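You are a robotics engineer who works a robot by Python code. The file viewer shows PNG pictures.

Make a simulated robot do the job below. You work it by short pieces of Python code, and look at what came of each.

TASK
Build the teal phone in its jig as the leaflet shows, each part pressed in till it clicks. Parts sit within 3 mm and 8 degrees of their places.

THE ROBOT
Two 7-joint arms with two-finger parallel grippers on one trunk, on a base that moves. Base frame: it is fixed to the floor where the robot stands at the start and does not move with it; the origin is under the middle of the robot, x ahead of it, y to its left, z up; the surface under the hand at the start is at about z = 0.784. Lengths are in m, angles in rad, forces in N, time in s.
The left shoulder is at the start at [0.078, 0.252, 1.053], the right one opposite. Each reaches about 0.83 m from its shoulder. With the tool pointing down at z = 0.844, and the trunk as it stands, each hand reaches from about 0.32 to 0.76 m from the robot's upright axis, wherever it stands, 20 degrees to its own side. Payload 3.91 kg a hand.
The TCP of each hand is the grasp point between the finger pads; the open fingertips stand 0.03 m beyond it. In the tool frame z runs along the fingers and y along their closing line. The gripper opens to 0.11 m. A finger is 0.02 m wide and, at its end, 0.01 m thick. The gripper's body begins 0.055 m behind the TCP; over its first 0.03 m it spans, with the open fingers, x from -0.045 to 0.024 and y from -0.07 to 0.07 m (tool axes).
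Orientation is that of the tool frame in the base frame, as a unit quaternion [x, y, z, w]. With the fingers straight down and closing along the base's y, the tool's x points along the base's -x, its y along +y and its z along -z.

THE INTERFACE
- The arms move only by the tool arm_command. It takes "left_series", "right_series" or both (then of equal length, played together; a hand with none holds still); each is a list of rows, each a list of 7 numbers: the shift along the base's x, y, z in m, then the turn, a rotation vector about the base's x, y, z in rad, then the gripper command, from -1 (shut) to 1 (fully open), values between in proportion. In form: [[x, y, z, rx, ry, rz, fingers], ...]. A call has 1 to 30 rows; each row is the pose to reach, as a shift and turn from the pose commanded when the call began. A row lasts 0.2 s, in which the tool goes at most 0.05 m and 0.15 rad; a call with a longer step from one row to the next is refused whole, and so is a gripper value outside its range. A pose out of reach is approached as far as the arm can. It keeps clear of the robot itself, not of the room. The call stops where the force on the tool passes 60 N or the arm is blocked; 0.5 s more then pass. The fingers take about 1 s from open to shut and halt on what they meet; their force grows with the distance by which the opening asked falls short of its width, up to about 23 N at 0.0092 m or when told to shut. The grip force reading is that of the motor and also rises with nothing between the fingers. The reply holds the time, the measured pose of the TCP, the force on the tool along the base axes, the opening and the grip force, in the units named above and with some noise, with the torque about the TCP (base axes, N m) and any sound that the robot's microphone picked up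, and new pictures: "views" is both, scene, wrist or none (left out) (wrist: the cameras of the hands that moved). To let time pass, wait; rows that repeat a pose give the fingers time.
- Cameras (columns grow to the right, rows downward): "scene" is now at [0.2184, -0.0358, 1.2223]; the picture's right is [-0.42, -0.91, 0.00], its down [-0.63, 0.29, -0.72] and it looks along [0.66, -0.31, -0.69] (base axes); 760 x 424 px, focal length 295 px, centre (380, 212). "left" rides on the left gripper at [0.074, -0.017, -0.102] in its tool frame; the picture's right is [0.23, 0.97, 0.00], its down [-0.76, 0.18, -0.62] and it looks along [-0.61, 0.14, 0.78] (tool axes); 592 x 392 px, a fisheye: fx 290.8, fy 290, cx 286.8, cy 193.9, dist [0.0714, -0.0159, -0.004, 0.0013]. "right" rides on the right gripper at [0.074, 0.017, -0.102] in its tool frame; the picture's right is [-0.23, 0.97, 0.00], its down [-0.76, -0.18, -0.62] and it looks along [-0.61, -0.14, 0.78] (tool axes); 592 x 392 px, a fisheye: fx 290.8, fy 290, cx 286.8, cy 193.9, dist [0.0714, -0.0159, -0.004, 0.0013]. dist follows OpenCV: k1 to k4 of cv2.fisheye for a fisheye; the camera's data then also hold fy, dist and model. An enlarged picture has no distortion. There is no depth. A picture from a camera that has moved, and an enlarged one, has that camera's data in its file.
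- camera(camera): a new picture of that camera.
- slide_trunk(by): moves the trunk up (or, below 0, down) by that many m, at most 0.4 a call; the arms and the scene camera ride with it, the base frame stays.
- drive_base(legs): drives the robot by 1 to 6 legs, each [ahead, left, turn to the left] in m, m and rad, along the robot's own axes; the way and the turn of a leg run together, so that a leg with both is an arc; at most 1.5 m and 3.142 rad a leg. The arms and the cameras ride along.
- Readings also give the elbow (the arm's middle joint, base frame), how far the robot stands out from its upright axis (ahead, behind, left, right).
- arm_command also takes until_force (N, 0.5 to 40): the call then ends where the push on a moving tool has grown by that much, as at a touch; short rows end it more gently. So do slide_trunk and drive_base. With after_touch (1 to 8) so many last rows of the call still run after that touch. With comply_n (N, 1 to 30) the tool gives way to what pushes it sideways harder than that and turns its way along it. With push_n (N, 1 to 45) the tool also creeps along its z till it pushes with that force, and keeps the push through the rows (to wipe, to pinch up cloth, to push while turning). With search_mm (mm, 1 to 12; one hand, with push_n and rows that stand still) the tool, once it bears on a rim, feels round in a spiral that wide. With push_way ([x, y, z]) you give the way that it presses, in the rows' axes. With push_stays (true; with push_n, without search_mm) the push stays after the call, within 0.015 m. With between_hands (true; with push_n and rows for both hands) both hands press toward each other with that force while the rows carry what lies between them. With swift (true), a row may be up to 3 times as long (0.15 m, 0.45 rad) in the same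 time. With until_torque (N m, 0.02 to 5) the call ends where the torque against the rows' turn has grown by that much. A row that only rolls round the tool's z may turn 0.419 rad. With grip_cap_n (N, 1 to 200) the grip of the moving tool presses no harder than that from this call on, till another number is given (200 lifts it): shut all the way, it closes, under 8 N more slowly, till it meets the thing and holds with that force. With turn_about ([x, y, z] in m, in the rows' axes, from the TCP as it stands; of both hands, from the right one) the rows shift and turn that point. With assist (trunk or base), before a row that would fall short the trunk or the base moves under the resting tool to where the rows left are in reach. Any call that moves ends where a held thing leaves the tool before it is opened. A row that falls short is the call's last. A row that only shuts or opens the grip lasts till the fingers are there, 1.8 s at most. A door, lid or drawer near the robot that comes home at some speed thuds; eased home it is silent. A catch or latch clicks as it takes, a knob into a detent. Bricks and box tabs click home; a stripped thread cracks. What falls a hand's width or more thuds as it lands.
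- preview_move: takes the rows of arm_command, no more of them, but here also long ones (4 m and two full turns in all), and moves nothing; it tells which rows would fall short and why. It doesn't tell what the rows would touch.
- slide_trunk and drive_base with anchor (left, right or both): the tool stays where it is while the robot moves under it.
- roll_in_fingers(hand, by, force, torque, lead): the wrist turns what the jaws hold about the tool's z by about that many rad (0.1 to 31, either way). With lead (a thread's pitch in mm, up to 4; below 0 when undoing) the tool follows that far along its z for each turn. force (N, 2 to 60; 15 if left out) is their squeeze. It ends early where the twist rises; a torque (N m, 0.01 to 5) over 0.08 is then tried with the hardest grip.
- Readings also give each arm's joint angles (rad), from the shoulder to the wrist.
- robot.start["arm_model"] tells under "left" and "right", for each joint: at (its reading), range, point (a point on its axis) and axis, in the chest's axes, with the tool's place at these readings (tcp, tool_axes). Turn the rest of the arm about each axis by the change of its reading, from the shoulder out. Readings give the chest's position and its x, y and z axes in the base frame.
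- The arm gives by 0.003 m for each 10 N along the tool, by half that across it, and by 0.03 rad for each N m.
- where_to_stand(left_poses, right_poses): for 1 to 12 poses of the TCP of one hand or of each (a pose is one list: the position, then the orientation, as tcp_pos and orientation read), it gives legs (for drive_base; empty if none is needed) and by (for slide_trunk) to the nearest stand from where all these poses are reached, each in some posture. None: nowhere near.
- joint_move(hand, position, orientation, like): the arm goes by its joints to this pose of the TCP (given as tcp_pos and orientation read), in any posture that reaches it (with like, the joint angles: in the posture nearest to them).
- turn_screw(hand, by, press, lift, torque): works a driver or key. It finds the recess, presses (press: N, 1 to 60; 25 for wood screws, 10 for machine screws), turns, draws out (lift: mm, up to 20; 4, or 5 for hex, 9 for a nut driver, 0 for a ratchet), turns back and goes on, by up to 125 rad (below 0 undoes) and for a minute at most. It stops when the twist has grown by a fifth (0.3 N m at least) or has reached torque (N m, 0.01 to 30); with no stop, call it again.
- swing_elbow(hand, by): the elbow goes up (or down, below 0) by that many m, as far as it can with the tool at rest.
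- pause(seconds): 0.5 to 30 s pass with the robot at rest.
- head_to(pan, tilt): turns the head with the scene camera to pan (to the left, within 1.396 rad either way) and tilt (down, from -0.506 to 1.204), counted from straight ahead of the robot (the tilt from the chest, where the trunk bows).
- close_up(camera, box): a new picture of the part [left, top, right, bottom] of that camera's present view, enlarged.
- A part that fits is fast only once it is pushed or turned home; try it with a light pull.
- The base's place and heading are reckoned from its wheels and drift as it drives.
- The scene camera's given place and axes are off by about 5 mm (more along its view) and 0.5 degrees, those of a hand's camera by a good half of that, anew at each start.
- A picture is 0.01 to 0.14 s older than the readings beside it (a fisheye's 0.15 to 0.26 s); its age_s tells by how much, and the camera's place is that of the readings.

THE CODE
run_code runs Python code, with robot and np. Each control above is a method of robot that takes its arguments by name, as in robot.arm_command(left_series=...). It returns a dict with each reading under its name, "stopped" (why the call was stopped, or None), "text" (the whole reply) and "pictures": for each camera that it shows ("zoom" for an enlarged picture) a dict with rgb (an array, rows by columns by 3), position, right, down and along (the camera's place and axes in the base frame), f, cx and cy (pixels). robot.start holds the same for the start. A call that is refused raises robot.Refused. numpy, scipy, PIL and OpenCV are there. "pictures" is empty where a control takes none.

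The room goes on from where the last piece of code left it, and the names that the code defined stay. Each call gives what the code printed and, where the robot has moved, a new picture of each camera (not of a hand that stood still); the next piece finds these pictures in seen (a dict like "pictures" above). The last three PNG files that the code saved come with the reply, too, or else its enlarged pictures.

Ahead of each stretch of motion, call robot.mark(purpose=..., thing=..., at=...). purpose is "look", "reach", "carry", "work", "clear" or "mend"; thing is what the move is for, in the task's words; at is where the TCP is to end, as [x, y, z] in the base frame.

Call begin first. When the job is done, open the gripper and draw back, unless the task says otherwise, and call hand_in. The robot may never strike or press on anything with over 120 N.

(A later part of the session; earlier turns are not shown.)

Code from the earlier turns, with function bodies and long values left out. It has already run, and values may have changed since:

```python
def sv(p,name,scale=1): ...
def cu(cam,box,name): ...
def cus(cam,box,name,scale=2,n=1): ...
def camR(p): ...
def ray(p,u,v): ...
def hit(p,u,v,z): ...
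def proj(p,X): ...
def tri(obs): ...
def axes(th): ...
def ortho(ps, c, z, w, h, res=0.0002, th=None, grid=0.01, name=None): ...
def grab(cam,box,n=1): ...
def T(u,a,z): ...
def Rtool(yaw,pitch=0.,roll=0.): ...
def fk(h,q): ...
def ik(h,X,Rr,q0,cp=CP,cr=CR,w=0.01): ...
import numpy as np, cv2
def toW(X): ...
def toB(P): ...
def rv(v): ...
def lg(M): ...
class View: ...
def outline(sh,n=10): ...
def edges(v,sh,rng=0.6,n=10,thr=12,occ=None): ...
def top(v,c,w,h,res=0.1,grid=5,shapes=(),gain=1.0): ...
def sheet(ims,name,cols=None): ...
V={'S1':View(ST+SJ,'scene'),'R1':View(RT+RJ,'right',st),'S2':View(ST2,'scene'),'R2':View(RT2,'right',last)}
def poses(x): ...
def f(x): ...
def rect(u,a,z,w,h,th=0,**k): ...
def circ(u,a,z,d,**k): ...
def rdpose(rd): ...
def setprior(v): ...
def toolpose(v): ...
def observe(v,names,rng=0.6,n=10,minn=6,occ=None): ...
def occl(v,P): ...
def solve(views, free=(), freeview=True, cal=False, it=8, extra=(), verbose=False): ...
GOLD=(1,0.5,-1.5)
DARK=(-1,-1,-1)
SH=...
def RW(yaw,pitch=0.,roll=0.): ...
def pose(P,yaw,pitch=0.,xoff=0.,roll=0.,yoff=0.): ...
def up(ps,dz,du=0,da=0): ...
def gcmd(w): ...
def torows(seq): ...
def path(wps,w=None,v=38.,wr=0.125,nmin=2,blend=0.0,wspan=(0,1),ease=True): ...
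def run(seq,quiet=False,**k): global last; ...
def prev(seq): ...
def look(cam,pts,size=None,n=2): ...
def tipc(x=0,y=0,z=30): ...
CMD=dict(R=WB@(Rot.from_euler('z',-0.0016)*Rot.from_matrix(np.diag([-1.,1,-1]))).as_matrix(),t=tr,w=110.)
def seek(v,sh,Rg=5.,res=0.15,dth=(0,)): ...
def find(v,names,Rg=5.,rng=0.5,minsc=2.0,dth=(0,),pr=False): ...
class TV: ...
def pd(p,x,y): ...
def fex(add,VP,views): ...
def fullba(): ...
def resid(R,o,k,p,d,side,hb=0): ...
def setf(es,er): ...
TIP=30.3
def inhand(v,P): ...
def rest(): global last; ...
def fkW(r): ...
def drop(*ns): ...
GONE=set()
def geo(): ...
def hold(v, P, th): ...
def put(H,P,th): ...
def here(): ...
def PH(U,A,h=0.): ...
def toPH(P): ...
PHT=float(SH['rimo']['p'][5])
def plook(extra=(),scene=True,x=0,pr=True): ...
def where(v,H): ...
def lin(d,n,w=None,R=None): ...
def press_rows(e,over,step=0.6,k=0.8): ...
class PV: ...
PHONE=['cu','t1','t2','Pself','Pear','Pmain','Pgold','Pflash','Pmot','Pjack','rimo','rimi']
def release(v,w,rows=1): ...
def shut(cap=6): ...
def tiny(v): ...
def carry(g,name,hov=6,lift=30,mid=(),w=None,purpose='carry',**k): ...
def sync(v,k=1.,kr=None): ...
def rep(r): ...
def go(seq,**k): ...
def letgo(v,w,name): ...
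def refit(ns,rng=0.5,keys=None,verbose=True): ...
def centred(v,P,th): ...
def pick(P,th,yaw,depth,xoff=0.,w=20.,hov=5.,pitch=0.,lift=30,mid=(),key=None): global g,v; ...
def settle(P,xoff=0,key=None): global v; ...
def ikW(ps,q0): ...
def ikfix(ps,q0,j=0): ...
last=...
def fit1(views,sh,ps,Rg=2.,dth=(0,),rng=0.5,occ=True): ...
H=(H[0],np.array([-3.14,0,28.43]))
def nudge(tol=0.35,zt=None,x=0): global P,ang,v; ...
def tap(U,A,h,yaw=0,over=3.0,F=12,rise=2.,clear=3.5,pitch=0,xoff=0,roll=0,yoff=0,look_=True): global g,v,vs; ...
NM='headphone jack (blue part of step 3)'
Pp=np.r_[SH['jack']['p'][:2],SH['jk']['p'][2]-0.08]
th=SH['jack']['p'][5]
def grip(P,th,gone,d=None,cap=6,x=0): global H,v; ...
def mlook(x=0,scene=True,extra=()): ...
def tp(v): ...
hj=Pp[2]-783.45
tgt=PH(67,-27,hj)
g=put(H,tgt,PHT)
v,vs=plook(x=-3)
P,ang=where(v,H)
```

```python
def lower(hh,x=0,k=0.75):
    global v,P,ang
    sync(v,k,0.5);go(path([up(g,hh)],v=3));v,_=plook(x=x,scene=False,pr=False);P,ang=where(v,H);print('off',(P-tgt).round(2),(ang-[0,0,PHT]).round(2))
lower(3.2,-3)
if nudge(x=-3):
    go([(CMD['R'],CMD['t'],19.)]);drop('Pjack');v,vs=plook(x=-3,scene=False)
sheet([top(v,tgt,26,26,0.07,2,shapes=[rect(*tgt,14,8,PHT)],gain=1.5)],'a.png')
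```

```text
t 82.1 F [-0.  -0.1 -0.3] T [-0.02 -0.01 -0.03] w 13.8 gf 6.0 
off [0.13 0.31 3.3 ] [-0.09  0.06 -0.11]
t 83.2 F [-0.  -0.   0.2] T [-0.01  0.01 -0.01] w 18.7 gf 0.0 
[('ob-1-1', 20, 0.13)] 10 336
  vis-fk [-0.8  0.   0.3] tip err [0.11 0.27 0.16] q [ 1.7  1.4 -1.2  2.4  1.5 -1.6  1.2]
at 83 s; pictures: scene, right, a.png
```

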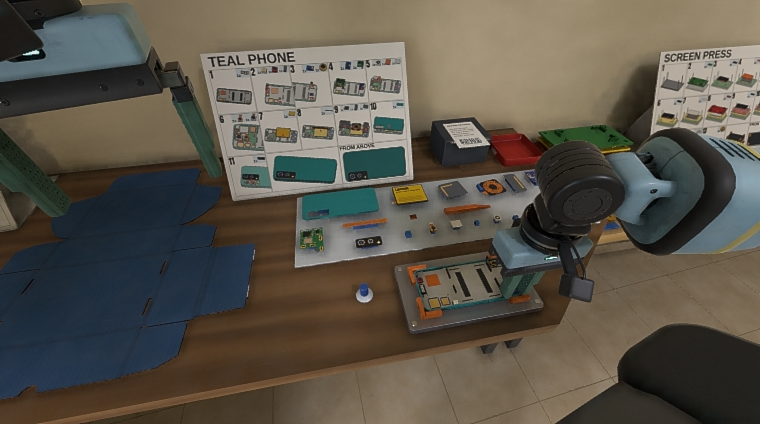

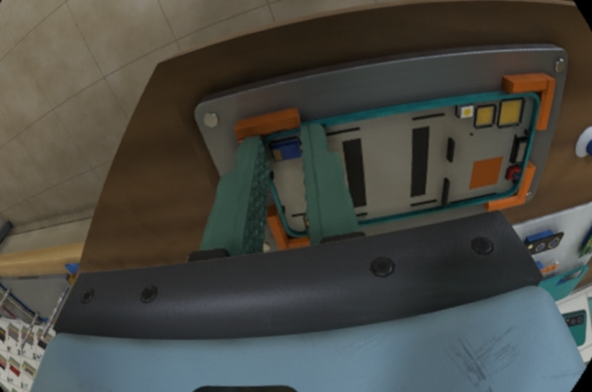

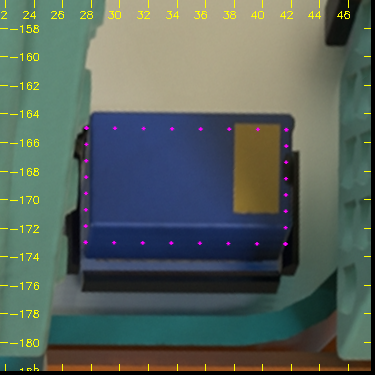

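```python
sync(v,0.7,0.3);tap(53.1,-25,4.2,rise=1)
sheet([top(V['R7'],(242,106,793.3),34,52,0.07,5,gain=1.3),top(V['R1'],(242,106,793.3),34,52,0.07,5,gain=1.3),top(V['S2'],(242,106,793.3),34,52,0.07,5,gain=1.3)],'a.png')
sheet([top(V[k],(-283,5,793.2),52,70,0.1,5,gain=1.3) for k in('R10','R12','S2')],'b.png')
```

```text
t 86.4 F [-0.3 -0.2  7.2] T [-0.03 -0.13  0.01] w 18.7 gf 0.4  heard: snap
t 86.9 F [0.1 0.  7.6] T [ 0.   -0.09  0.02] w 18.7 gf 0.0 
tip [ 53.29 -25.19   4.48]
at 87 s; pictures: scene, right, a.png, b.png
```

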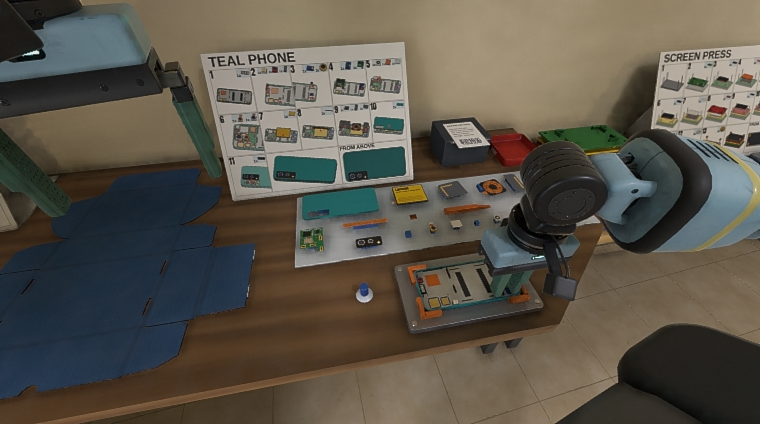

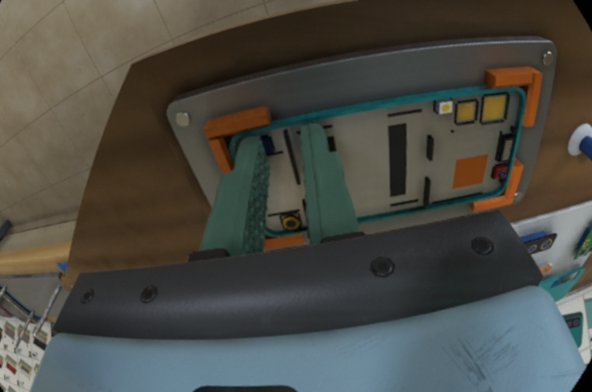

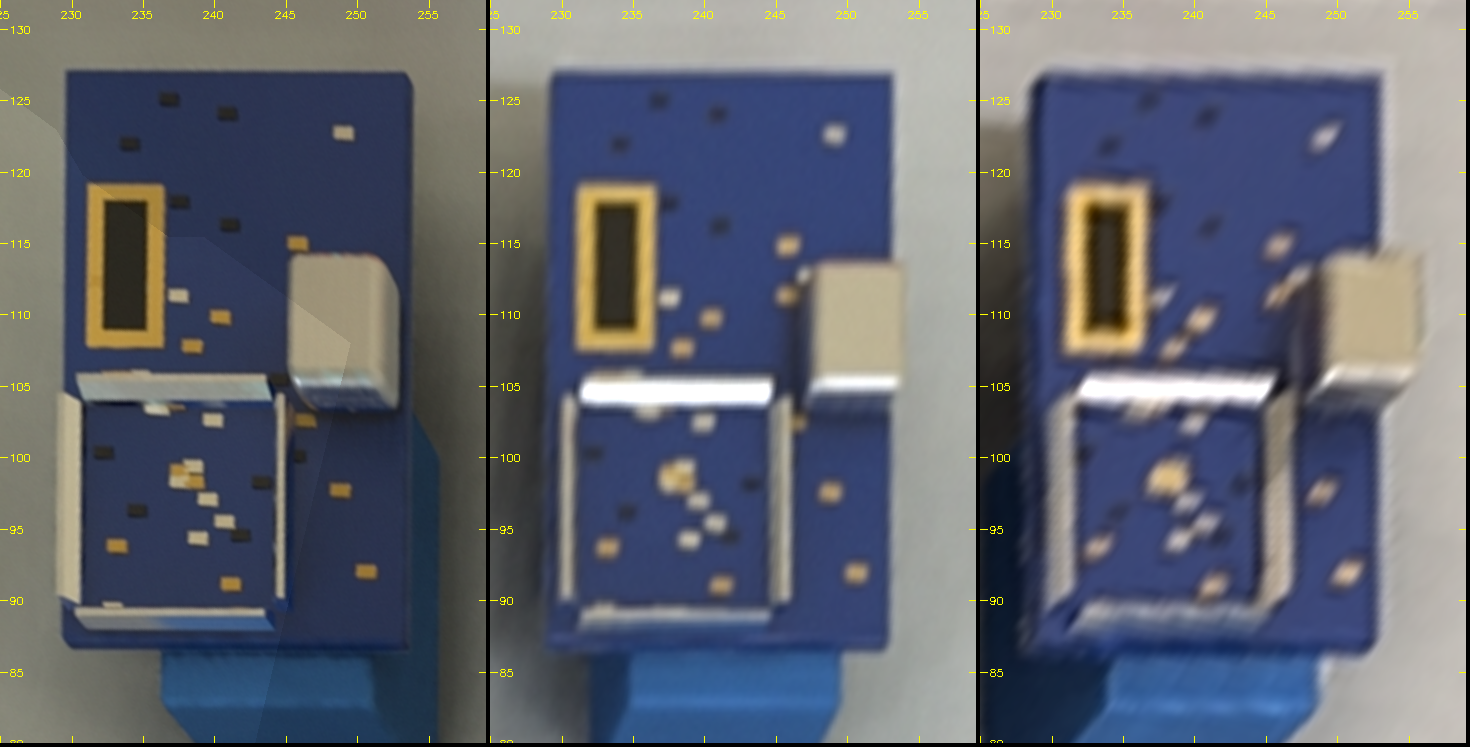

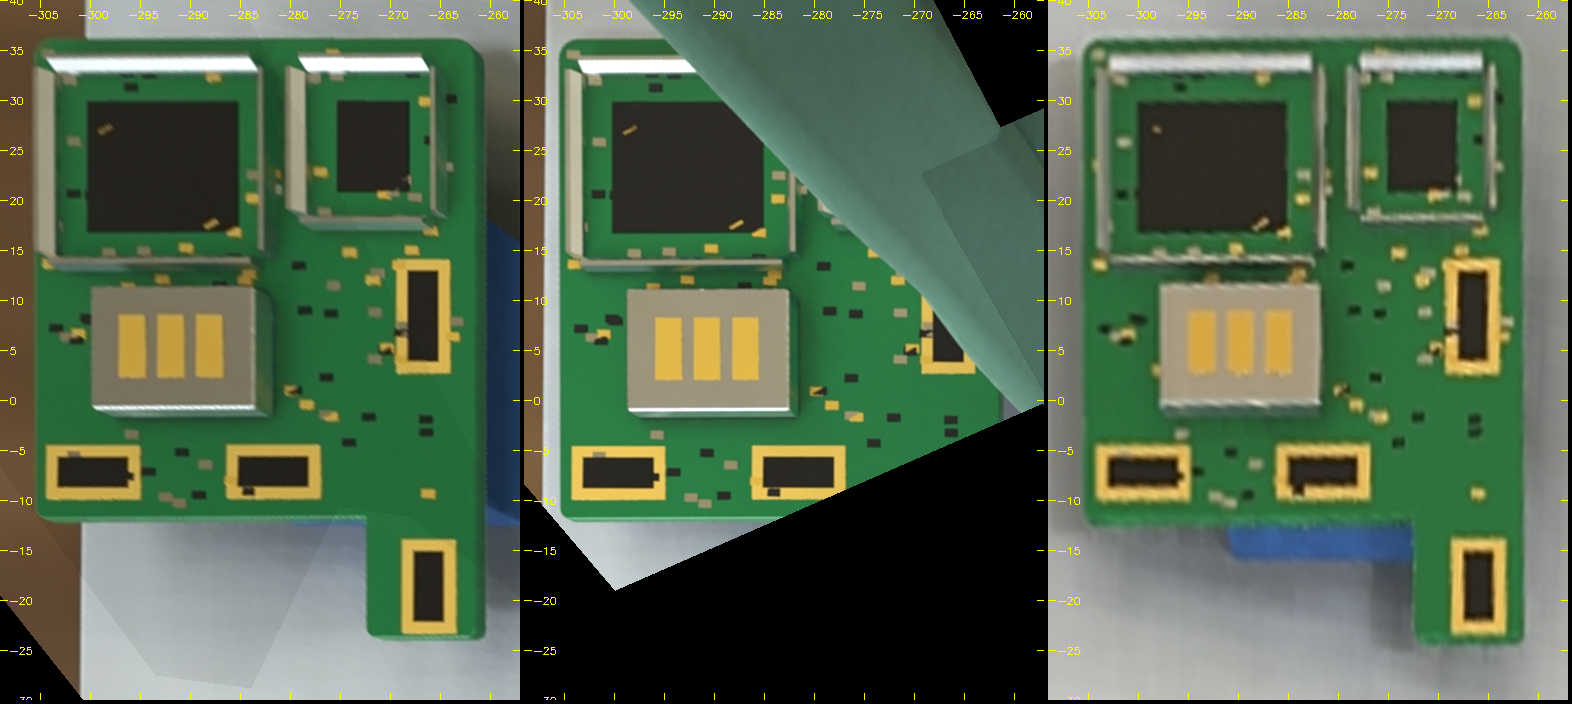

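```python
GONE.discard('moP');SH['jkP']=rect(*PH(71.45,-27,4.3),3.14,6.17,PHT,g=GOLD);PHONE.append('jkP')
for w in V.values(): w.obs.pop('subc',None);w.obs.pop('chip',None)
t_=-0.45
new=dict(sub=rect(241.3,106.9,793.05,24,40,t_,g=(-1,-1,-0.3),hb=1.0,n=16,rng={'R':(9,19),'L':(0,19),'B':(-11.5,-7)}),subc=rect(233.8,113.4,793.2,5.4,11.4,t_,g=(1,1,-0.5)),
 mb=rect(-283.3,12.3,793,44,47,t_,g=(-1,-0.3,-1),hb=1.0,n=16,s='TLRB',rng={'B':(-20,-10),'L':(-22,0),'T':(-20,20),'R':(8,21)}),
 chip=rect(-292.7,23.4,793.2,15,13,t_,g=(0,-1,0)),mc1=rect(-299.7,-7.2,793.2,9.4,5.4,t_,g=(1,0.3,0)),mc2=rect(-281.6,-7.2,793.2,9.4,5.4,t_,g=(1,0.3,0)),mc3=rect(-266.2,-18.6,793.2,5.4,9.4,t_,g=(1,0.3,0)),mc4=rect(-266.7,8.4,793.2,5.4,11.4,t_,g=(1,0.3,0)),
 bar1=rect(284.5,88,792,22,8,t_,g=(-1,-0.5,0.2),hb=None),bar2=rect(284.3,44.5,792,22,8,t_,g=(-1,-0.5,0.2),hb=None))
SH.update(new)
for n in new: SH[n]['ps']=[5,5,5,1,1,1]
for k,w in V.items():
    if k not in('R6','S6'): find(w,list(new),1.0 if 1 else 3);find(w,['bar1','bar2'],4)
solve(list(V.values()),list(new),freeview=False);refit(list(new),0.4)
NM='sub-board (blue board of step 4)'
Pp=SH['sub']['p'][:3];th=SH['sub']['p'][5]
h=pick(Pp,th,0,1.8,w=34,hov=7,lift=35,key='R13')
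```

```text
sub [241.25 107.31 793.19  23.76  39.64  -0.36] [0.04 0.04 0.03]
subc [233.76 113.3  793.33   5.45  11.61  -0.55] [0.02 0.04 0.03]
mb [-283.62   12.53  793.13   43.74   47.41    0.16] [0.03 0.03 0.03]
chip [-292.63   23.25  793.29   15.09   13.11    0.06] [0.04 0.04 0.04]
mc1 [-299.5    -7.32  793.34    9.42    5.47    0.04] [0.03 0.03 0.03]
mc2 [-281.51   -7.25  793.34    9.45    5.48    0.03] [0.03 0.03 0.04]
mc3 [-265.98  -18.69  793.35    5.46    9.47    0.06] [0.03 0.03 0.04]
mc4 [-266.57    8.29  793.33    5.44   11.47    0.15] [0.04 0.03 0.04]
bar1 [284.5   88.   792.    22.     8.    -0.45] [5. 5. 5.]
bar2 [284.3   44.5  792.    22.     8.    -0.45] [5. 5. 5.]
t 90.7 F [-0.4  0.2 -0.1] T [-0.02 -0.01 -0.01] w 33.5 gf 0.1 
[] 5 204
  vis-fk [-0.3  0.8  0.3] tip err [0.09 0.6  0.26] q [ 1.9  1.  -1.1  0.8  1.3 -1.6  0. ]
t 92.2 F [0.1 0.  0.2] T [0.   0.02 0.02] w 33.5 gf 0.1 
[] 5 189
  vis-fk [-0.7  1.   0.7] tip err [-0.09 -0.31  0.11] q [ 1.9  1.  -1.1  0.8  1.3 -1.6  0. ]
in hand [-0.31 -0.09 28.61] depth 1.69
at 92 s; pictures: scene, right, a.png
```

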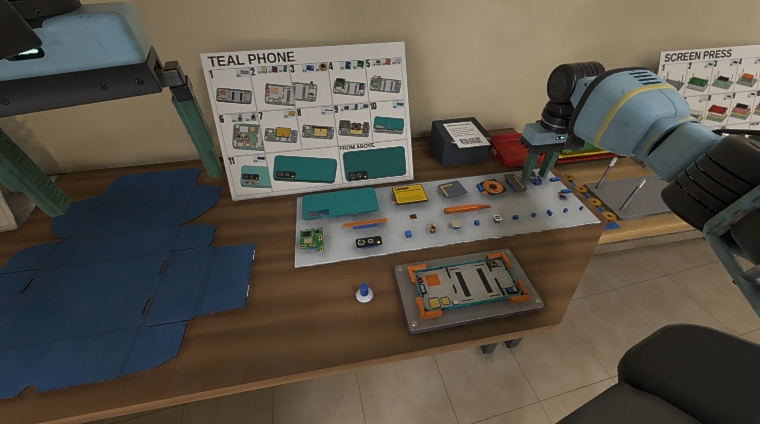

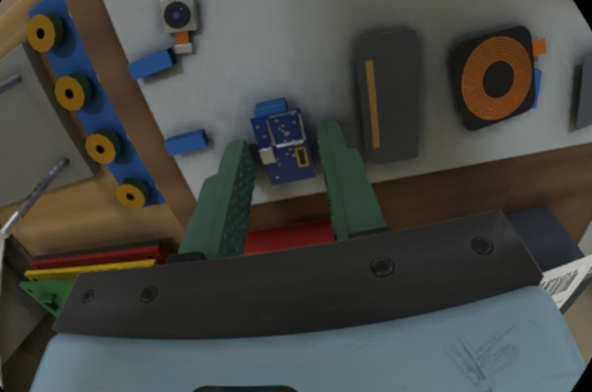

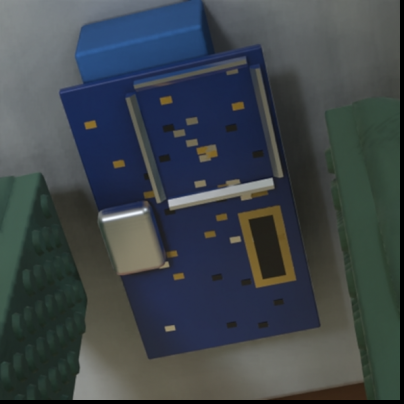

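```python
del SH['bar1'],SH['bar2']
v.t+=look('right',[[130,72,793],[130,108,793],[110,85,793],[185,70,793],[185,115,793],[272,40,788]]).t;V['R14']=v
refit(['sub','subc','maind','stp'],0.4,['R13','R14']);Pp=SH['sub']['p'][:3].copy();Pp[1]=SH['sub']['p'][1]+SH['sub']['p'][4]/2-20
def rel(n,P,th): return (SH[n]['p'][:3]-P)@rv([0,0,np.radians(th)])
SUBC=rel('subc',Pp,th);print(SUBC)
grip(Pp,th,['sub','subc'])
tgt=PH(65,0,1.0);g=put(H,tgt,PHT);carry(g,NM,10,35)
v,vs=plook();P,ang=where(v,H);print(P-tgt,ang)
def onpart(P,ang,r): return P+rv(np.radians(ang))@np.asarray(r,float)
sheet([top(w,P,40,50,0.09,5,shapes=[rect(*P,24,40,ang[2]),rect(*onpart(P,ang,SUBC),5.45,11.5,ang[2])],gain=1.5) for w in (v,vs)],'a.png')
```

```text
sub [241.24 107.32 793.19  23.82  39.68  -0.33] [0.02 0.03 0.02]
subc [233.76 113.33 793.33   5.39  11.41  -0.52] [0.01 0.03 0.03]
maind [269.95  32.84 789.17   3.03   0.     0.  ] [0.01 0.01 0.02]
stp [195.78  93.95 793.44   3.14  44.2   -0.43] [0.01 0.02 0.02]
[-7.5148  6.1313  0.1405]
t 93.9 F [ 0.1  0.3 -0.1] T [0.   0.02 0.01] w 23.7 gf 5.4 
[] 3 94
  vis-fk [-0.6  0.9  0.8] tip err [-0.03 -0.32  0.19] q [ 1.9  1.  -1.1  0.8  1.3 -1.6  0. ]
H [-0.16 -0.   28.69]
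t 97.6 F [ 0.1 -0.3 -0. ] T [-0.   -0.03  0.01] w 23.7 gf 5.5 
[('ob-1-1', 20, 0.16), ('oa-11', 9, 0.18), ('ob-11', 9, 0.22), ('ob1-1', 20, 0.13), ('oa11', 9, 0.16)] 16 488
  vis-fk [-0.5  0.2  0.2] tip err [-0.32 -0.33 -0.13] q [ 1.7  1.3 -1.1  2.3  1.5 -1.6  1.2]
[-0.3195 -0.3334  9.8681] [ 0.019   0.0898 -0.5226]
at 98 s; pictures: scene, right, a.png
```

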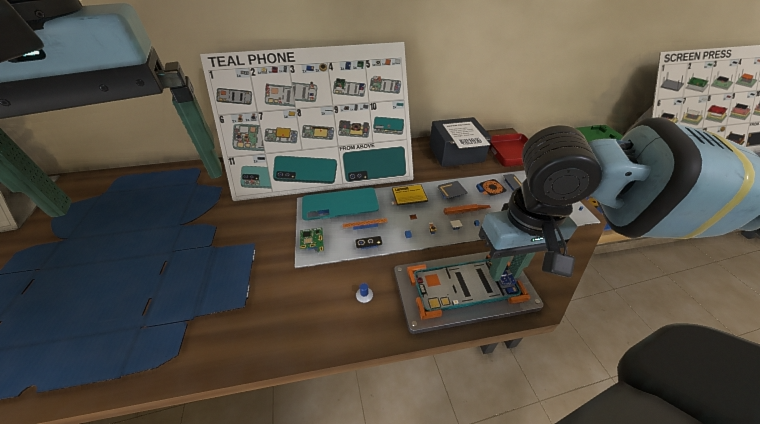

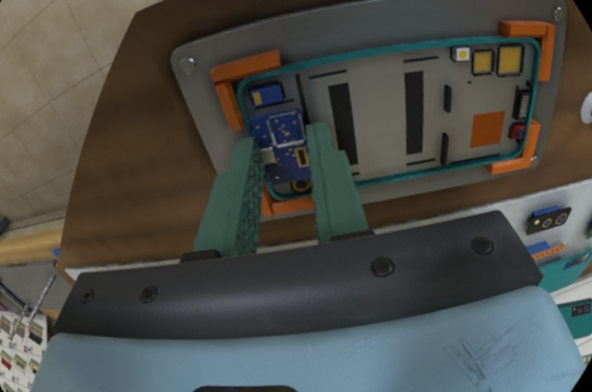

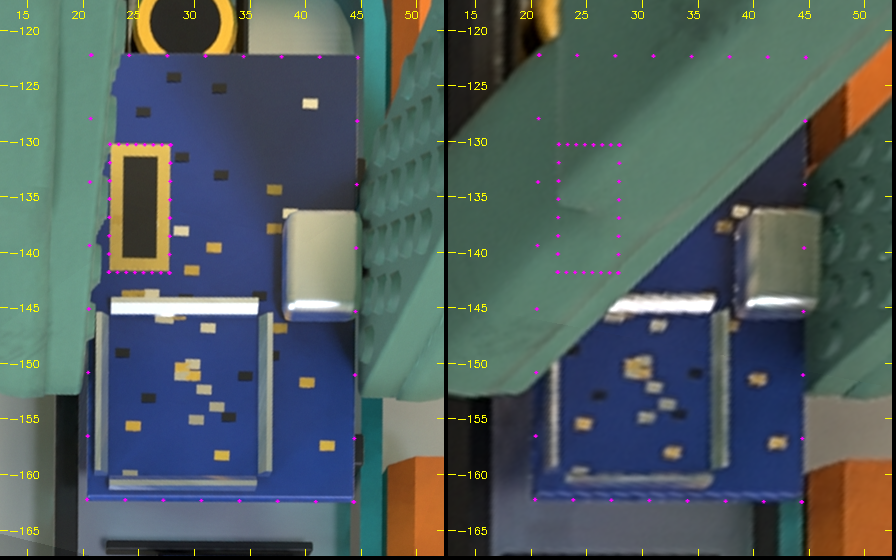

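```python
tgt=PH(64.9,-0.15,1.0);g=put(H,tgt,PHT);lower(5.6)
if nudge():
    go([(CMD['R'],CMD['t'],29.)]);v,vs=plook()
sheet([top(w,tgt,40,50,0.1,5,shapes=[rect(*tgt,24,40,PHT),rect(*onpart(tgt,[0,0,PHT],SUBC),5.45,11.5,PHT)],gain=1.5) for w in (v,vs)],'a.png')
```

```text
t 99.2 F [ 0.  -0.1  0.4] T [ 0.    0.   -0.01] w 23.7 gf 5.5 
off [-0.2   0.14  5.89] [-0.    0.07 -0.06]
t 100.2 F [ 0.1 -0.1  0.3] T [-0.01  0.01  0.01] w 28.9 gf 0.1 
[('ob-1-1', 19, 0.14), ('oa-11', 9, 0.22), ('ob-11', 9, 0.25), ('ob1-1', 18, 0.11), ('jkP', 40, 0.11)] 16 471
  vis-fk [-0.5  0.7  0.5] tip err [-0.17  0.14  0.29] q [ 1.6  1.3 -1.1  2.3  1.4 -1.6  1.2]
at 100 s; pictures: scene, right, a.png
```

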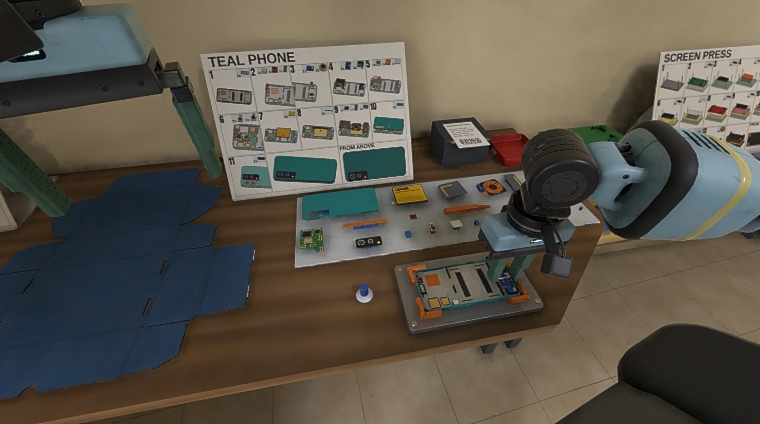

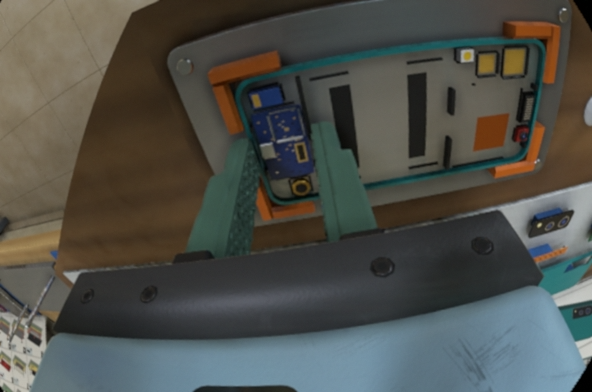

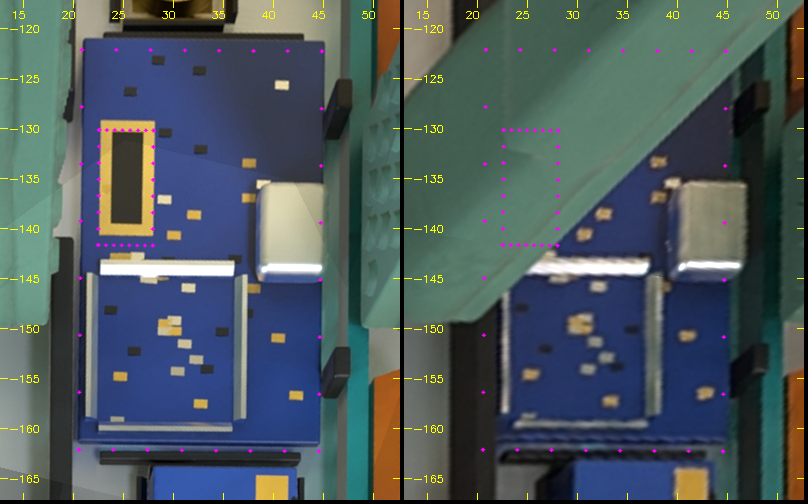

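```python
sync(v,0.7,0.3);tap(44.6,0,2.8,rise=2,clear=4.5,over=3.8,F=14)
```

```text
t 103.8 F [ 1.1 -0.7  7.3] T [-0.04 -0.08  0.  ] w 28.9 gf 0.0  heard: snap
t 104.3 F [ 0.3 -0.6  7.5] T [-0.04 -0.09 -0.01] w 28.9 gf 0.0 
tip [44.94 -0.05  2.14]
at 104 s; pictures: scene, right, a.png
```

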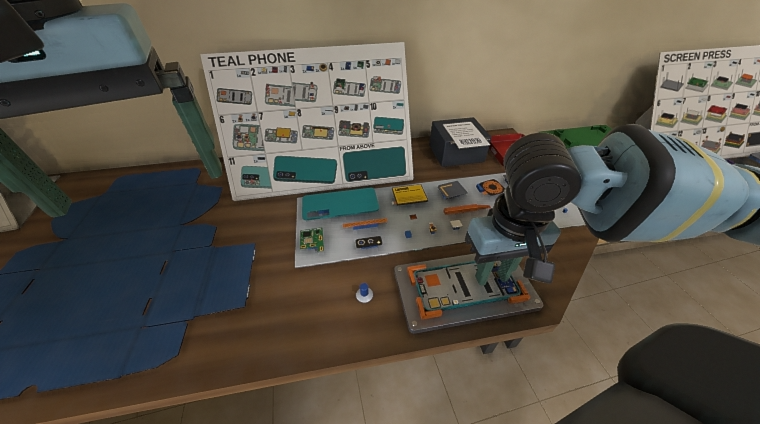

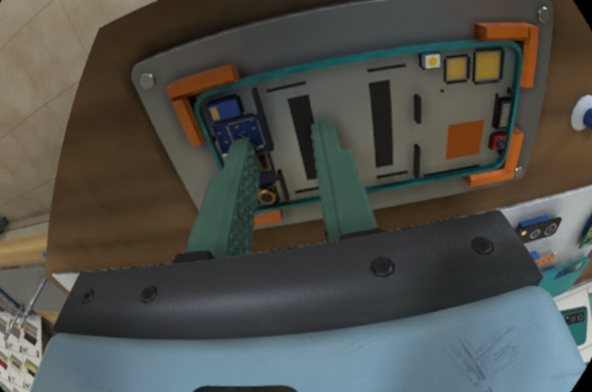

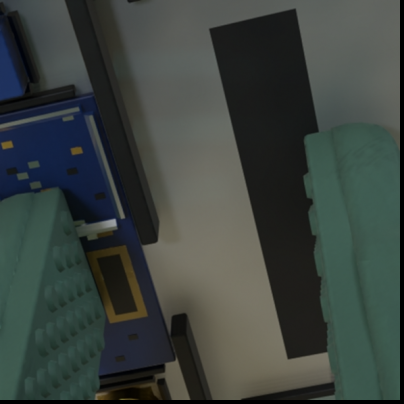

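```python
NM='main board (green board of step 4)'
SH['subcP']=rect(*PH(57.5,6,1.15),5.4,11.4,PHT,g=(1,1,-0.5));PHONE.append('subcP')
th=float(np.degrees(np.arctan2(*(SH['mc2']['p']-SH['mc1']['p'])[[1,0]])));th=0.12
Pp=SH['mc4']['p'][:3]+rv([0,0,np.radians(th)])@[-17.0,0,-0.17]
h=pick(Pp,th,0,1.8,w=55,hov=7,lift=35,key='R15')
```

```text
t 108.1 F [ 0.2 -0.2  0.1] T [0.02 0.01 0.01] w 54.9 gf 0.0 
[('cop', 40, 0.18)] 13 496
  vis-fk [-0.6  1.   0.1] tip err [0.19 0.92 0.22] q [ 1.9  0.2 -1.3  1.1  1.3 -1.7  1.1]
t 110.0 F [-0.  -0.1  0.3] T [ 0.02 -0.   -0.02] w 54.9 gf 0.1 
[('cop', 40, 0.17)] 13 493
  vis-fk [-0.3  1.3  1. ] tip err [ 0.18 -0.03 -0.57] q [ 1.9  0.2 -1.3  1.1  1.3 -1.7  1.1]
in hand [-0.02  0.18 27.93] depth 2.37
at 110 s; pictures: scene, right, a.png
```

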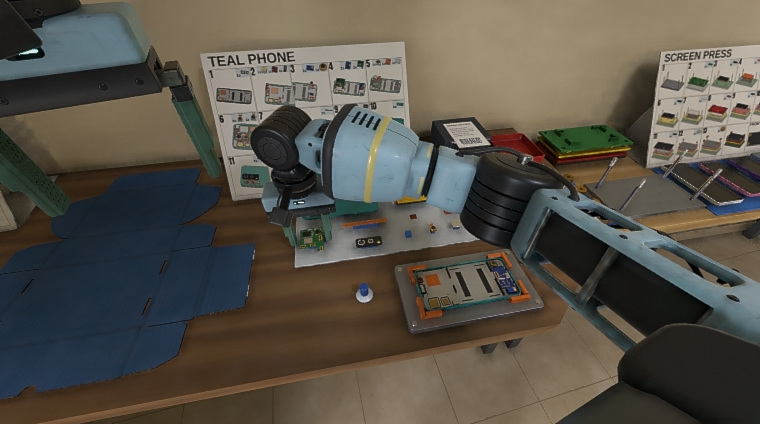

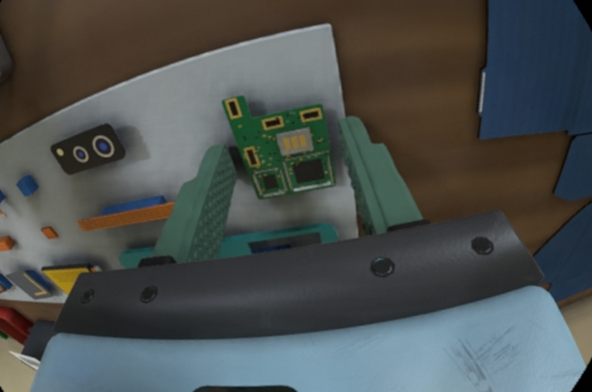

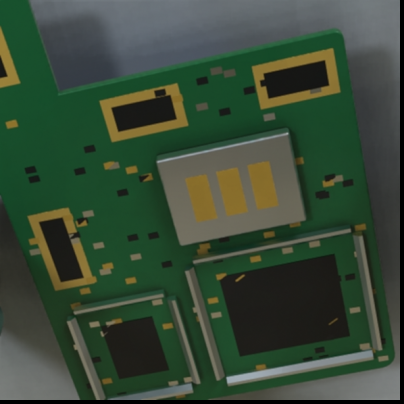

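```python
V['R16']=v;MB=['mb','chip','mc1','mc2','mc3','mc4'];refit(MB,0.4,['R15','R16'],False)
REL={n:rel(n,Pp,th) for n in MB};print({n:(REL[n].round(2),SH[n]['p'][3:].round(2)) for n in MB})
grip(Pp,th,MB,[0,0,0.4])
tgt=PH(-46,6,1.0);g=put(H,tgt,PHT);carry(g,NM,10,35);drop('cu')
v,vs=plook();P,ang=where(v,H);print(P-tgt,ang)
def parts(ns,P,ang):
    return [dict(SH[n],p=np.r_[onpart(P,ang,REL[n]),SH[n]['p'][3:5],ang[2]]) for n in ns]
for s_ in parts(MB[1:],P,ang):
    o=fit1([v],s_,[3,3,1e-3,.05,.05,1],1.0);print((o['p']-s_['p'])[[0,1,5]].round(2),o['stat'])
sheet([top(v,P,60,70,0.15,5,shapes=parts(MB,P,ang),gain=1.3)],'a.png')
```

```text
{'mb': (array([-0.01,  4.25,  0.  ]), array([43.85, 47.4 ,  0.18])), 'chip': (array([-9.  , 14.98,  0.17]), array([15.06, 13.13,  0.08])), 'mc1': (array([-15.97, -15.54,   0.18]), array([9.39, 5.44, 0.08])), 'mc2': (array([  2.03, -15.52,   0.18]), array([9.4 , 5.44, 0.03])), 'mc3': (array([ 17.54, -26.98,   0.19]), array([5.41, 9.42, 0.04])), 'mc4': (array([17.  ,  0.02,  0.16]), array([ 5.4 , 11.44,  0.09]))}
t 111.7 F [-0.1 -0.1 -0.1] T [-0.    0.01  0.01] w 43.5 gf 6.7 
[('cop', 40, 0.17)] 7 236
  vis-fk [-0.3  1.3  1.1] tip err [ 0.07  0.1  -0.32] q [ 1.9  0.2 -1.3  1.1  1.3 -1.7  1.1]
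H [ 0.08  0.   28.01]
t 115.0 F [-0.   0.3  0. ] T [ 0.01 -0.03  0.02] w 43.5 gf 7.1 
[('rimo', 50, 0.18), ('ob-1-1', 19, 0.12), ('ob1-1', 20, 0.11), ('ob11', 10, 0.18), ('jkP', 40, 0.13)] 14 434
  vis-fk [0.7 1.9 0.5] tip err [ 0.3  -0.33  0.83] q [ 1.8  0.9 -1.3  2.2  1.4 -1.7  1.5]
[ 0.3099 -0.3439 10.8315] [ 0.3359  0.1853 -0.5172]
[-0.03  0.02  0.05] [(60, 0.01)]
[ 0.   -0.   -0.02] [(60, 0.0)]
[ 0.01  0.03 -0.04] [(60, 0.01)]
[ 0.04  0.06 -0.05] [(60, 0.01)]
[ 0.03  0.08 -0.12] [(57, 0.01)]
at 115 s; pictures: scene, right, a.png
```

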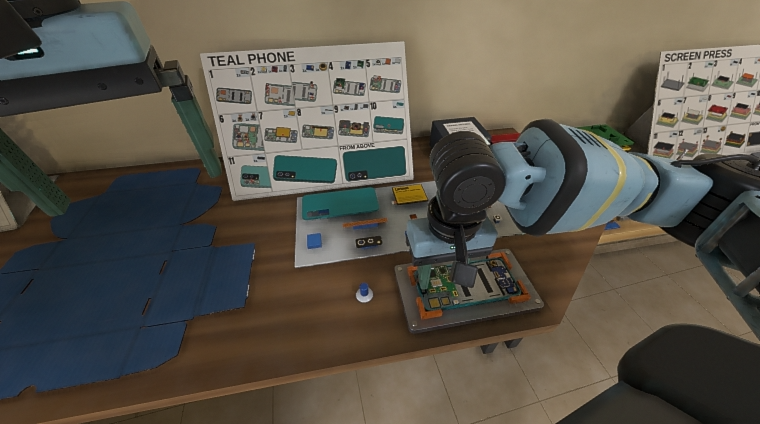

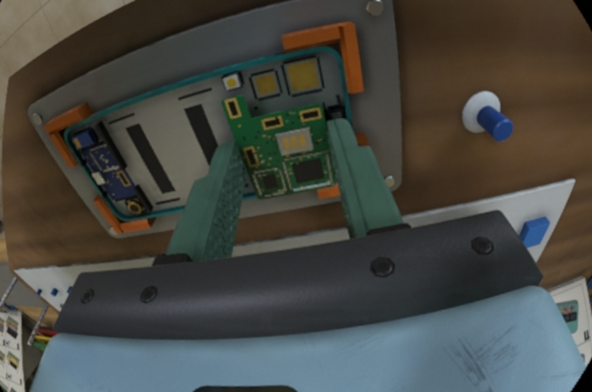

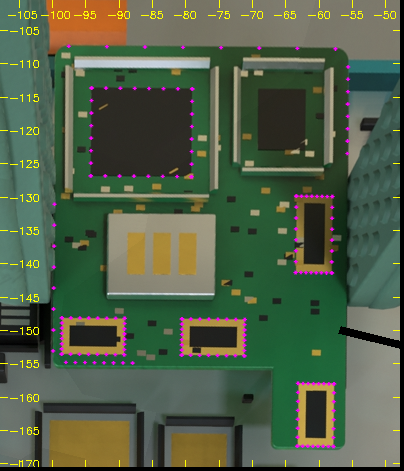

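```python
tgt=PH(-46.1,6,1.0);g=put(H,tgt,PHT);lower(6.3)
if nudge(0.3):
    go([(CMD['R'],CMD['t'],49.)]);v,vs=plook()
    for s_ in parts(MB[1:],PH(-46,6,1),[0,0,PHT]):
        o=fit1([v,vs],s_,[3,3,3,.02,.02,1],2.0);print((o['p']-s_['p'])[[0,1,2,5]].round(2),o['sd'][2].round(2),o['stat'])
sheet([top(w,tgt,70,76,0.16,5,shapes=parts(MB,tgt,[0,0,PHT]),gain=1.3) for w in(v,vs)],'a.png')
```

```text
t 116.5 F [-0.4  0.3  1.2] T [0.01 0.01 0.05] w 43.5 gf 6.5 
off [-0.62 -0.51  6.64] [ 0.31  0.1  -0.12]
t 117.5 F [ 0.3 -0.2  0.2] T [0.03 0.01 0.01] w 43.5 gf 6.5 
[-0.3762  0.4024  6.5783] [ 0.2586  0.0793 -0.6057]
t 118.5 F [ 0.  -0.1  0.1] T [0.01 0.01 0.02] w 43.5 gf 6.6 
[0.6046 0.1828 6.5966] [ 0.2643  0.0903 -0.5855]
at 119 s; pictures: scene, right, a.png
```

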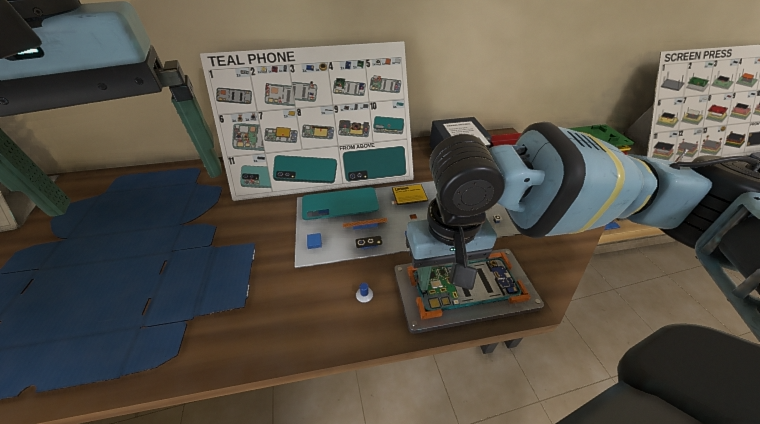

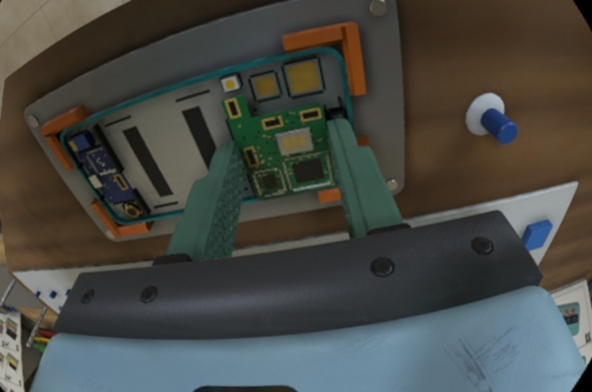

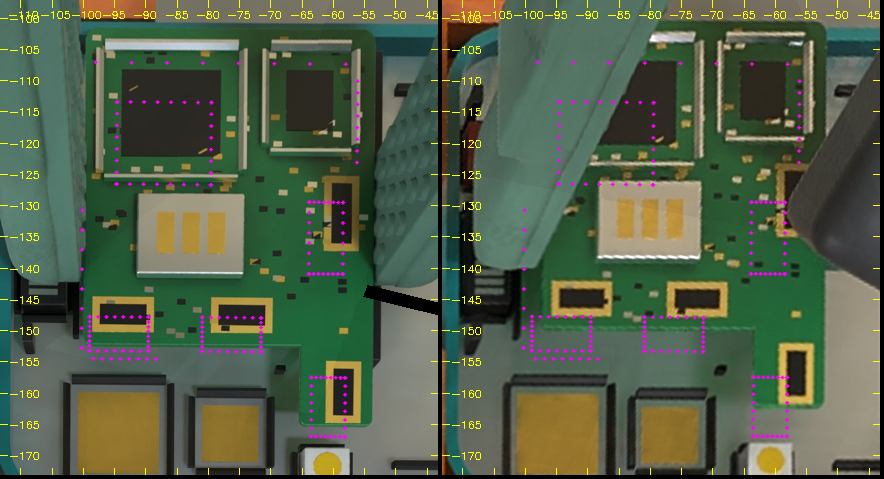

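```python
def nudge(tol=0.4,x=0,k=0.62,n=2):
    global v,P,ang
    for i in range(n):
        e=P-tgt
        if np.abs(e[:2]).max()<=tol: return True
        sync(v);go(lin(np.r_[-k*e[:2],0],2));v,_=plook(x=x,scene=False,pr=False);P,ang=where(v,H);print('off',(P-tgt).round(2))
    return np.abs((P-tgt)[:2]).max()<=tol
tgt=PH(-46.2,6,1.0)
if nudge(0.4,k=0.75):
    go([(CMD['R'],CMD['t'],49.)]);v,vs=plook()
    for s_ in parts(MB[1:],PH(-46,6,1),[0,0,PHT]):
        o=fit1([v,vs],s_,[3,3,3,.02,.02,1],2.0);print((o['p']-s_['p'])[[0,1,2,5]].round(2),o['sd'][2].round(2),o['stat'])
sheet([top(v,tgt,70,76,0.18,5,shapes=parts(MB,tgt,[0,0,PHT]),gain=1.3)],'a.png')
```

```text
t 119.8 F [ 0.2  0.2 -0.3] T [0.02 0.01 0.03] w 43.5 gf 6.8 
off [-0.49 -0.68  6.58]
t 120.8 F [ 0.  -0.2 -0.1] T [-0.02 -0.01  0.02] w 43.5 gf 6.8 
off [-0.31  0.18  6.68]
t 121.9 F [-0.2 -0.   0.2] T [-0.04  0.02 -0.01] w 48.6 gf 0.5 
[('rimo', 50, 0.11), ('ob-1-1', 19, 0.13), ('oa-11', 6, 0.18), ('ob1-1', 20, 0.14), ('oa11', 9, 0.11), ('jkP', 34, 0.13)] 15 433
  vis-fk [0.4 1.5 0. ] tip err [-0.24  0.34  0.12] q [ 1.8  0.9 -1.3  2.2  1.4 -1.7  1.4]
[-0.1   0.26  1.37 -0.73] 0.3 [(60, 0.01), (6, 0.13)]
[-0.43  0.57  1.07 -0.84] 0.15 [(60, 0.01), (60, 0.04)]
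[-0.31  0.56  0.55 -0.79] 0.54 [(60, 0.01)]
[-0.32  0.27  0.55 -0.72] 0.53 [(60, 0.01)]
[ 0.06  0.61  0.14 -0.52] 0.47 [(58, 0.01)]
at 122 s; pictures: scene, right, a.png
```

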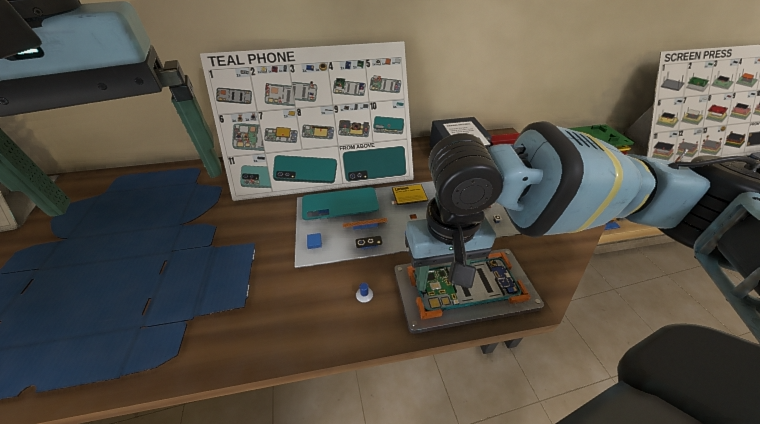

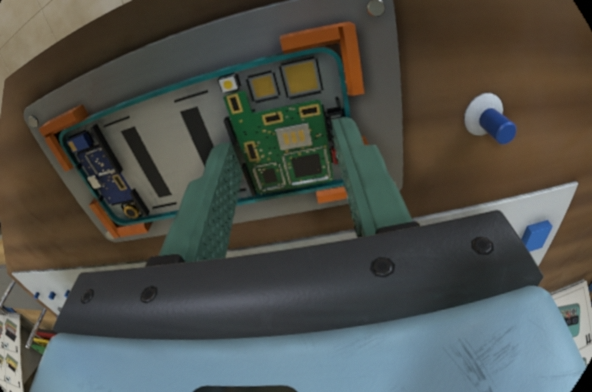

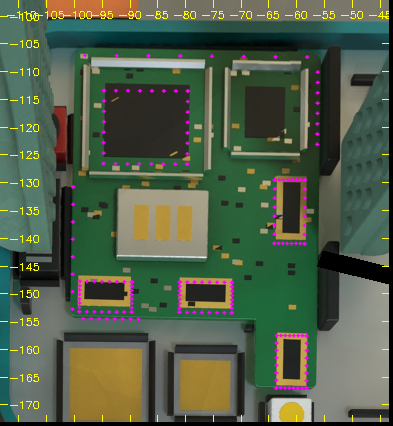

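```python
sync(v,0.5,0.3);tap(-16.2,7,2.5,rise=2,clear=4.5,over=4,F=14)
for s_ in parts(MB[1:],PH(-46,6,1),[0,0,PHT]):
    o=fit1([v],s_,[3,3,1e-3,.02,.02,1],1.5);print((o['p']-s_['p'])[[0,1,5]].round(2),o['stat'])
```

```text
t 125.7 F [ 2.2 -0.5  9.2] T [-0.06  0.23  0.  ] w 48.2 gf 0.0  heard: snap
t 126.2 F [ 1.9 -0.7  9.3] T [-0.05  0.23 -0.01] w 48.2 gf 0.0 
tip [-15.94   7.     2.14]
[0. 0. 0.] []
[-0.27  0.24 -0.78] [(60, 0.01)]
[-0.25 -0.01 -0.83] [(60, 0.02)]
[-0.39 -0.22 -0.79] [(60, 0.02)]
[-0.06 -0.16 -0.74] [(57, 0.01)]
at 126 s; pictures: scene, right, a.png
```

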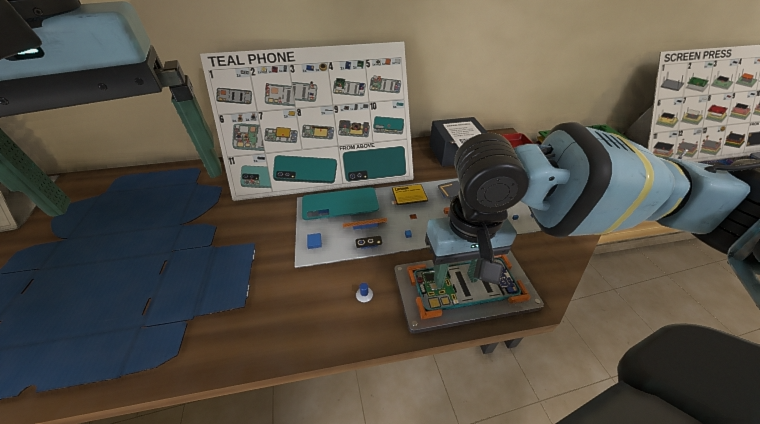

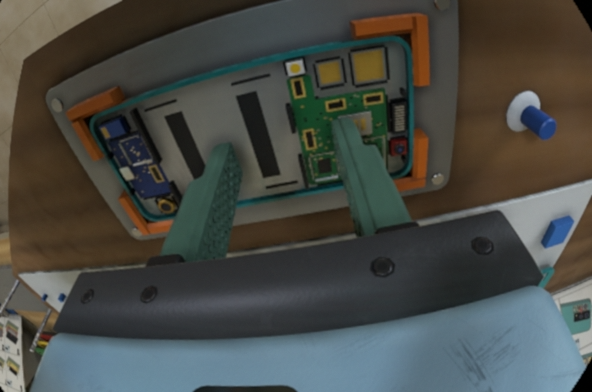

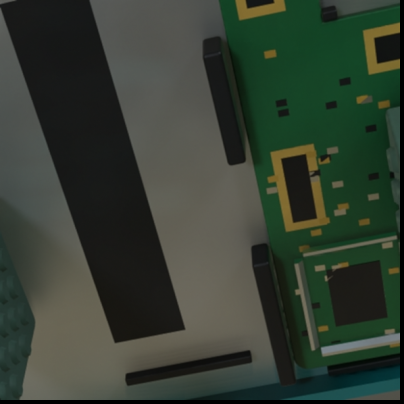

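```python
vb=v
for s_,n in zip(parts(MB[1:],PH(-46.05,6.05,1),[0,0,PHT-0.78]),MB[1:]): SH[n+'P']=s_;PHONE.append(n+'P')
SH['spkb']=rect(*(SH['spk']['p'][:3]-[0,0,0.15]),13,14,-0.45,ps=[1,1,1,.05,.05,1]);GONE.add('spkb')
NM='loudspeaker (white part of step 5)';Pp=SH['spkb']['p'][:3];th=-0.45
h=pick(Pp,th,0,1.3,w=23,hov=5,lift=30,key='R17')
vs=look('scene',[PH(-40,0),PH(40,0),PH(0,0)],n=4);find(vs,PHONE,1.5,minsc=2.5);[vs.obs.pop(n,None) for n in GONE];solve([vs])
for n in ['subcP','jkP','moP','flP','selfP','chipP','mc1P','mc2P','mc3P','mc4P']:
    o=fit1([vb,vs],SH[n],[1,1,0.3,.02,.02,1],1.0);print(n,toPH(o['p']).round(2),round(o['p'][5]-PHT,2),o['stat']);SH[n]['p']=o['p']
c=SH['subc']['p'][:3]+rv([0,0,np.radians(-0.4)])@[4.25,-17,-0.14];Pm=SH['mc4']['p'][:3]
sheet([top(V['R14'],c,22,22,0.05,2,shapes=[rect(*c,13,14,-0.4)]),top(V['R16'],Pm+[-5,17,-0.17],22,22,0.05,2,shapes=[rect(*(Pm+[-5,17,-0.17]),12,14,0.1)]),top(v,Pp,22,22,0.05,2,shapes=[SH['spkb']])],'a.png')
```

```text
t 129.0 F [-0.  -0.1  0. ] T [ 0.06 -0.03  0.03] w 23.0 gf 0.0 
[('cop', 40, 0.2), ('fb4', 32, 0.1)] 8 248
  vis-fk [0.9 1.1 0.4] tip err [ 0.74 -0.12 -0.29] q [ 1.8  1.2 -1.2  1.7  1.4 -1.6  0.8]
t 130.6 F [-0.3  0.   0. ] T [0.01 0.03 0.03] w 23.0 gf 0.1 
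[('cop', 40, 0.2), ('fb4', 32, 0.11)] 8 249
  vis-fk [1.  0.7 0.2] tip err [-0.31  0.12 -0.48] q [ 1.8  1.2 -1.2  1.7  1.4 -1.6  0.8]
in hand [ 0.13 -0.31 28.52] depth 1.78
subcP [57.58  6.1   1.07] -0.46 [(60, 0.01), (60, 0.04)]
jkP [ 71.56 -27.01   4.45] -0.49 [(60, 0.02), (60, 0.06)]
moP [62.1  28.45  3.31] 0.44 [(50, 0.01), (60, 0.04)]
flP [-29.49 -31.35   4.73] 0.44 [(60, 0.02), (60, 0.02)]
selfP [-73.51  18.99   4.98] 0.44 [(60, 0.01), (60, 0.03)]
chipP [-54.91  21.14   1.17] -0.73 [(59, 0.02)]
mc1P [-62.23  -9.32   1.22] -0.83 [(60, 0.01), (60, 0.02)]
mc2P [-44.23  -9.52   1.17] -0.8 [(60, 0.02), (60, 0.03)]
mc3P [-28.85 -21.21   1.21] -0.8 [(60, 0.02), (60, 0.03)]
mc4P [-29.06   5.86   1.14] -0.75 [(57, 0.01), (58, 0.04)]
at 131 s; pictures: scene, right, a.png
```

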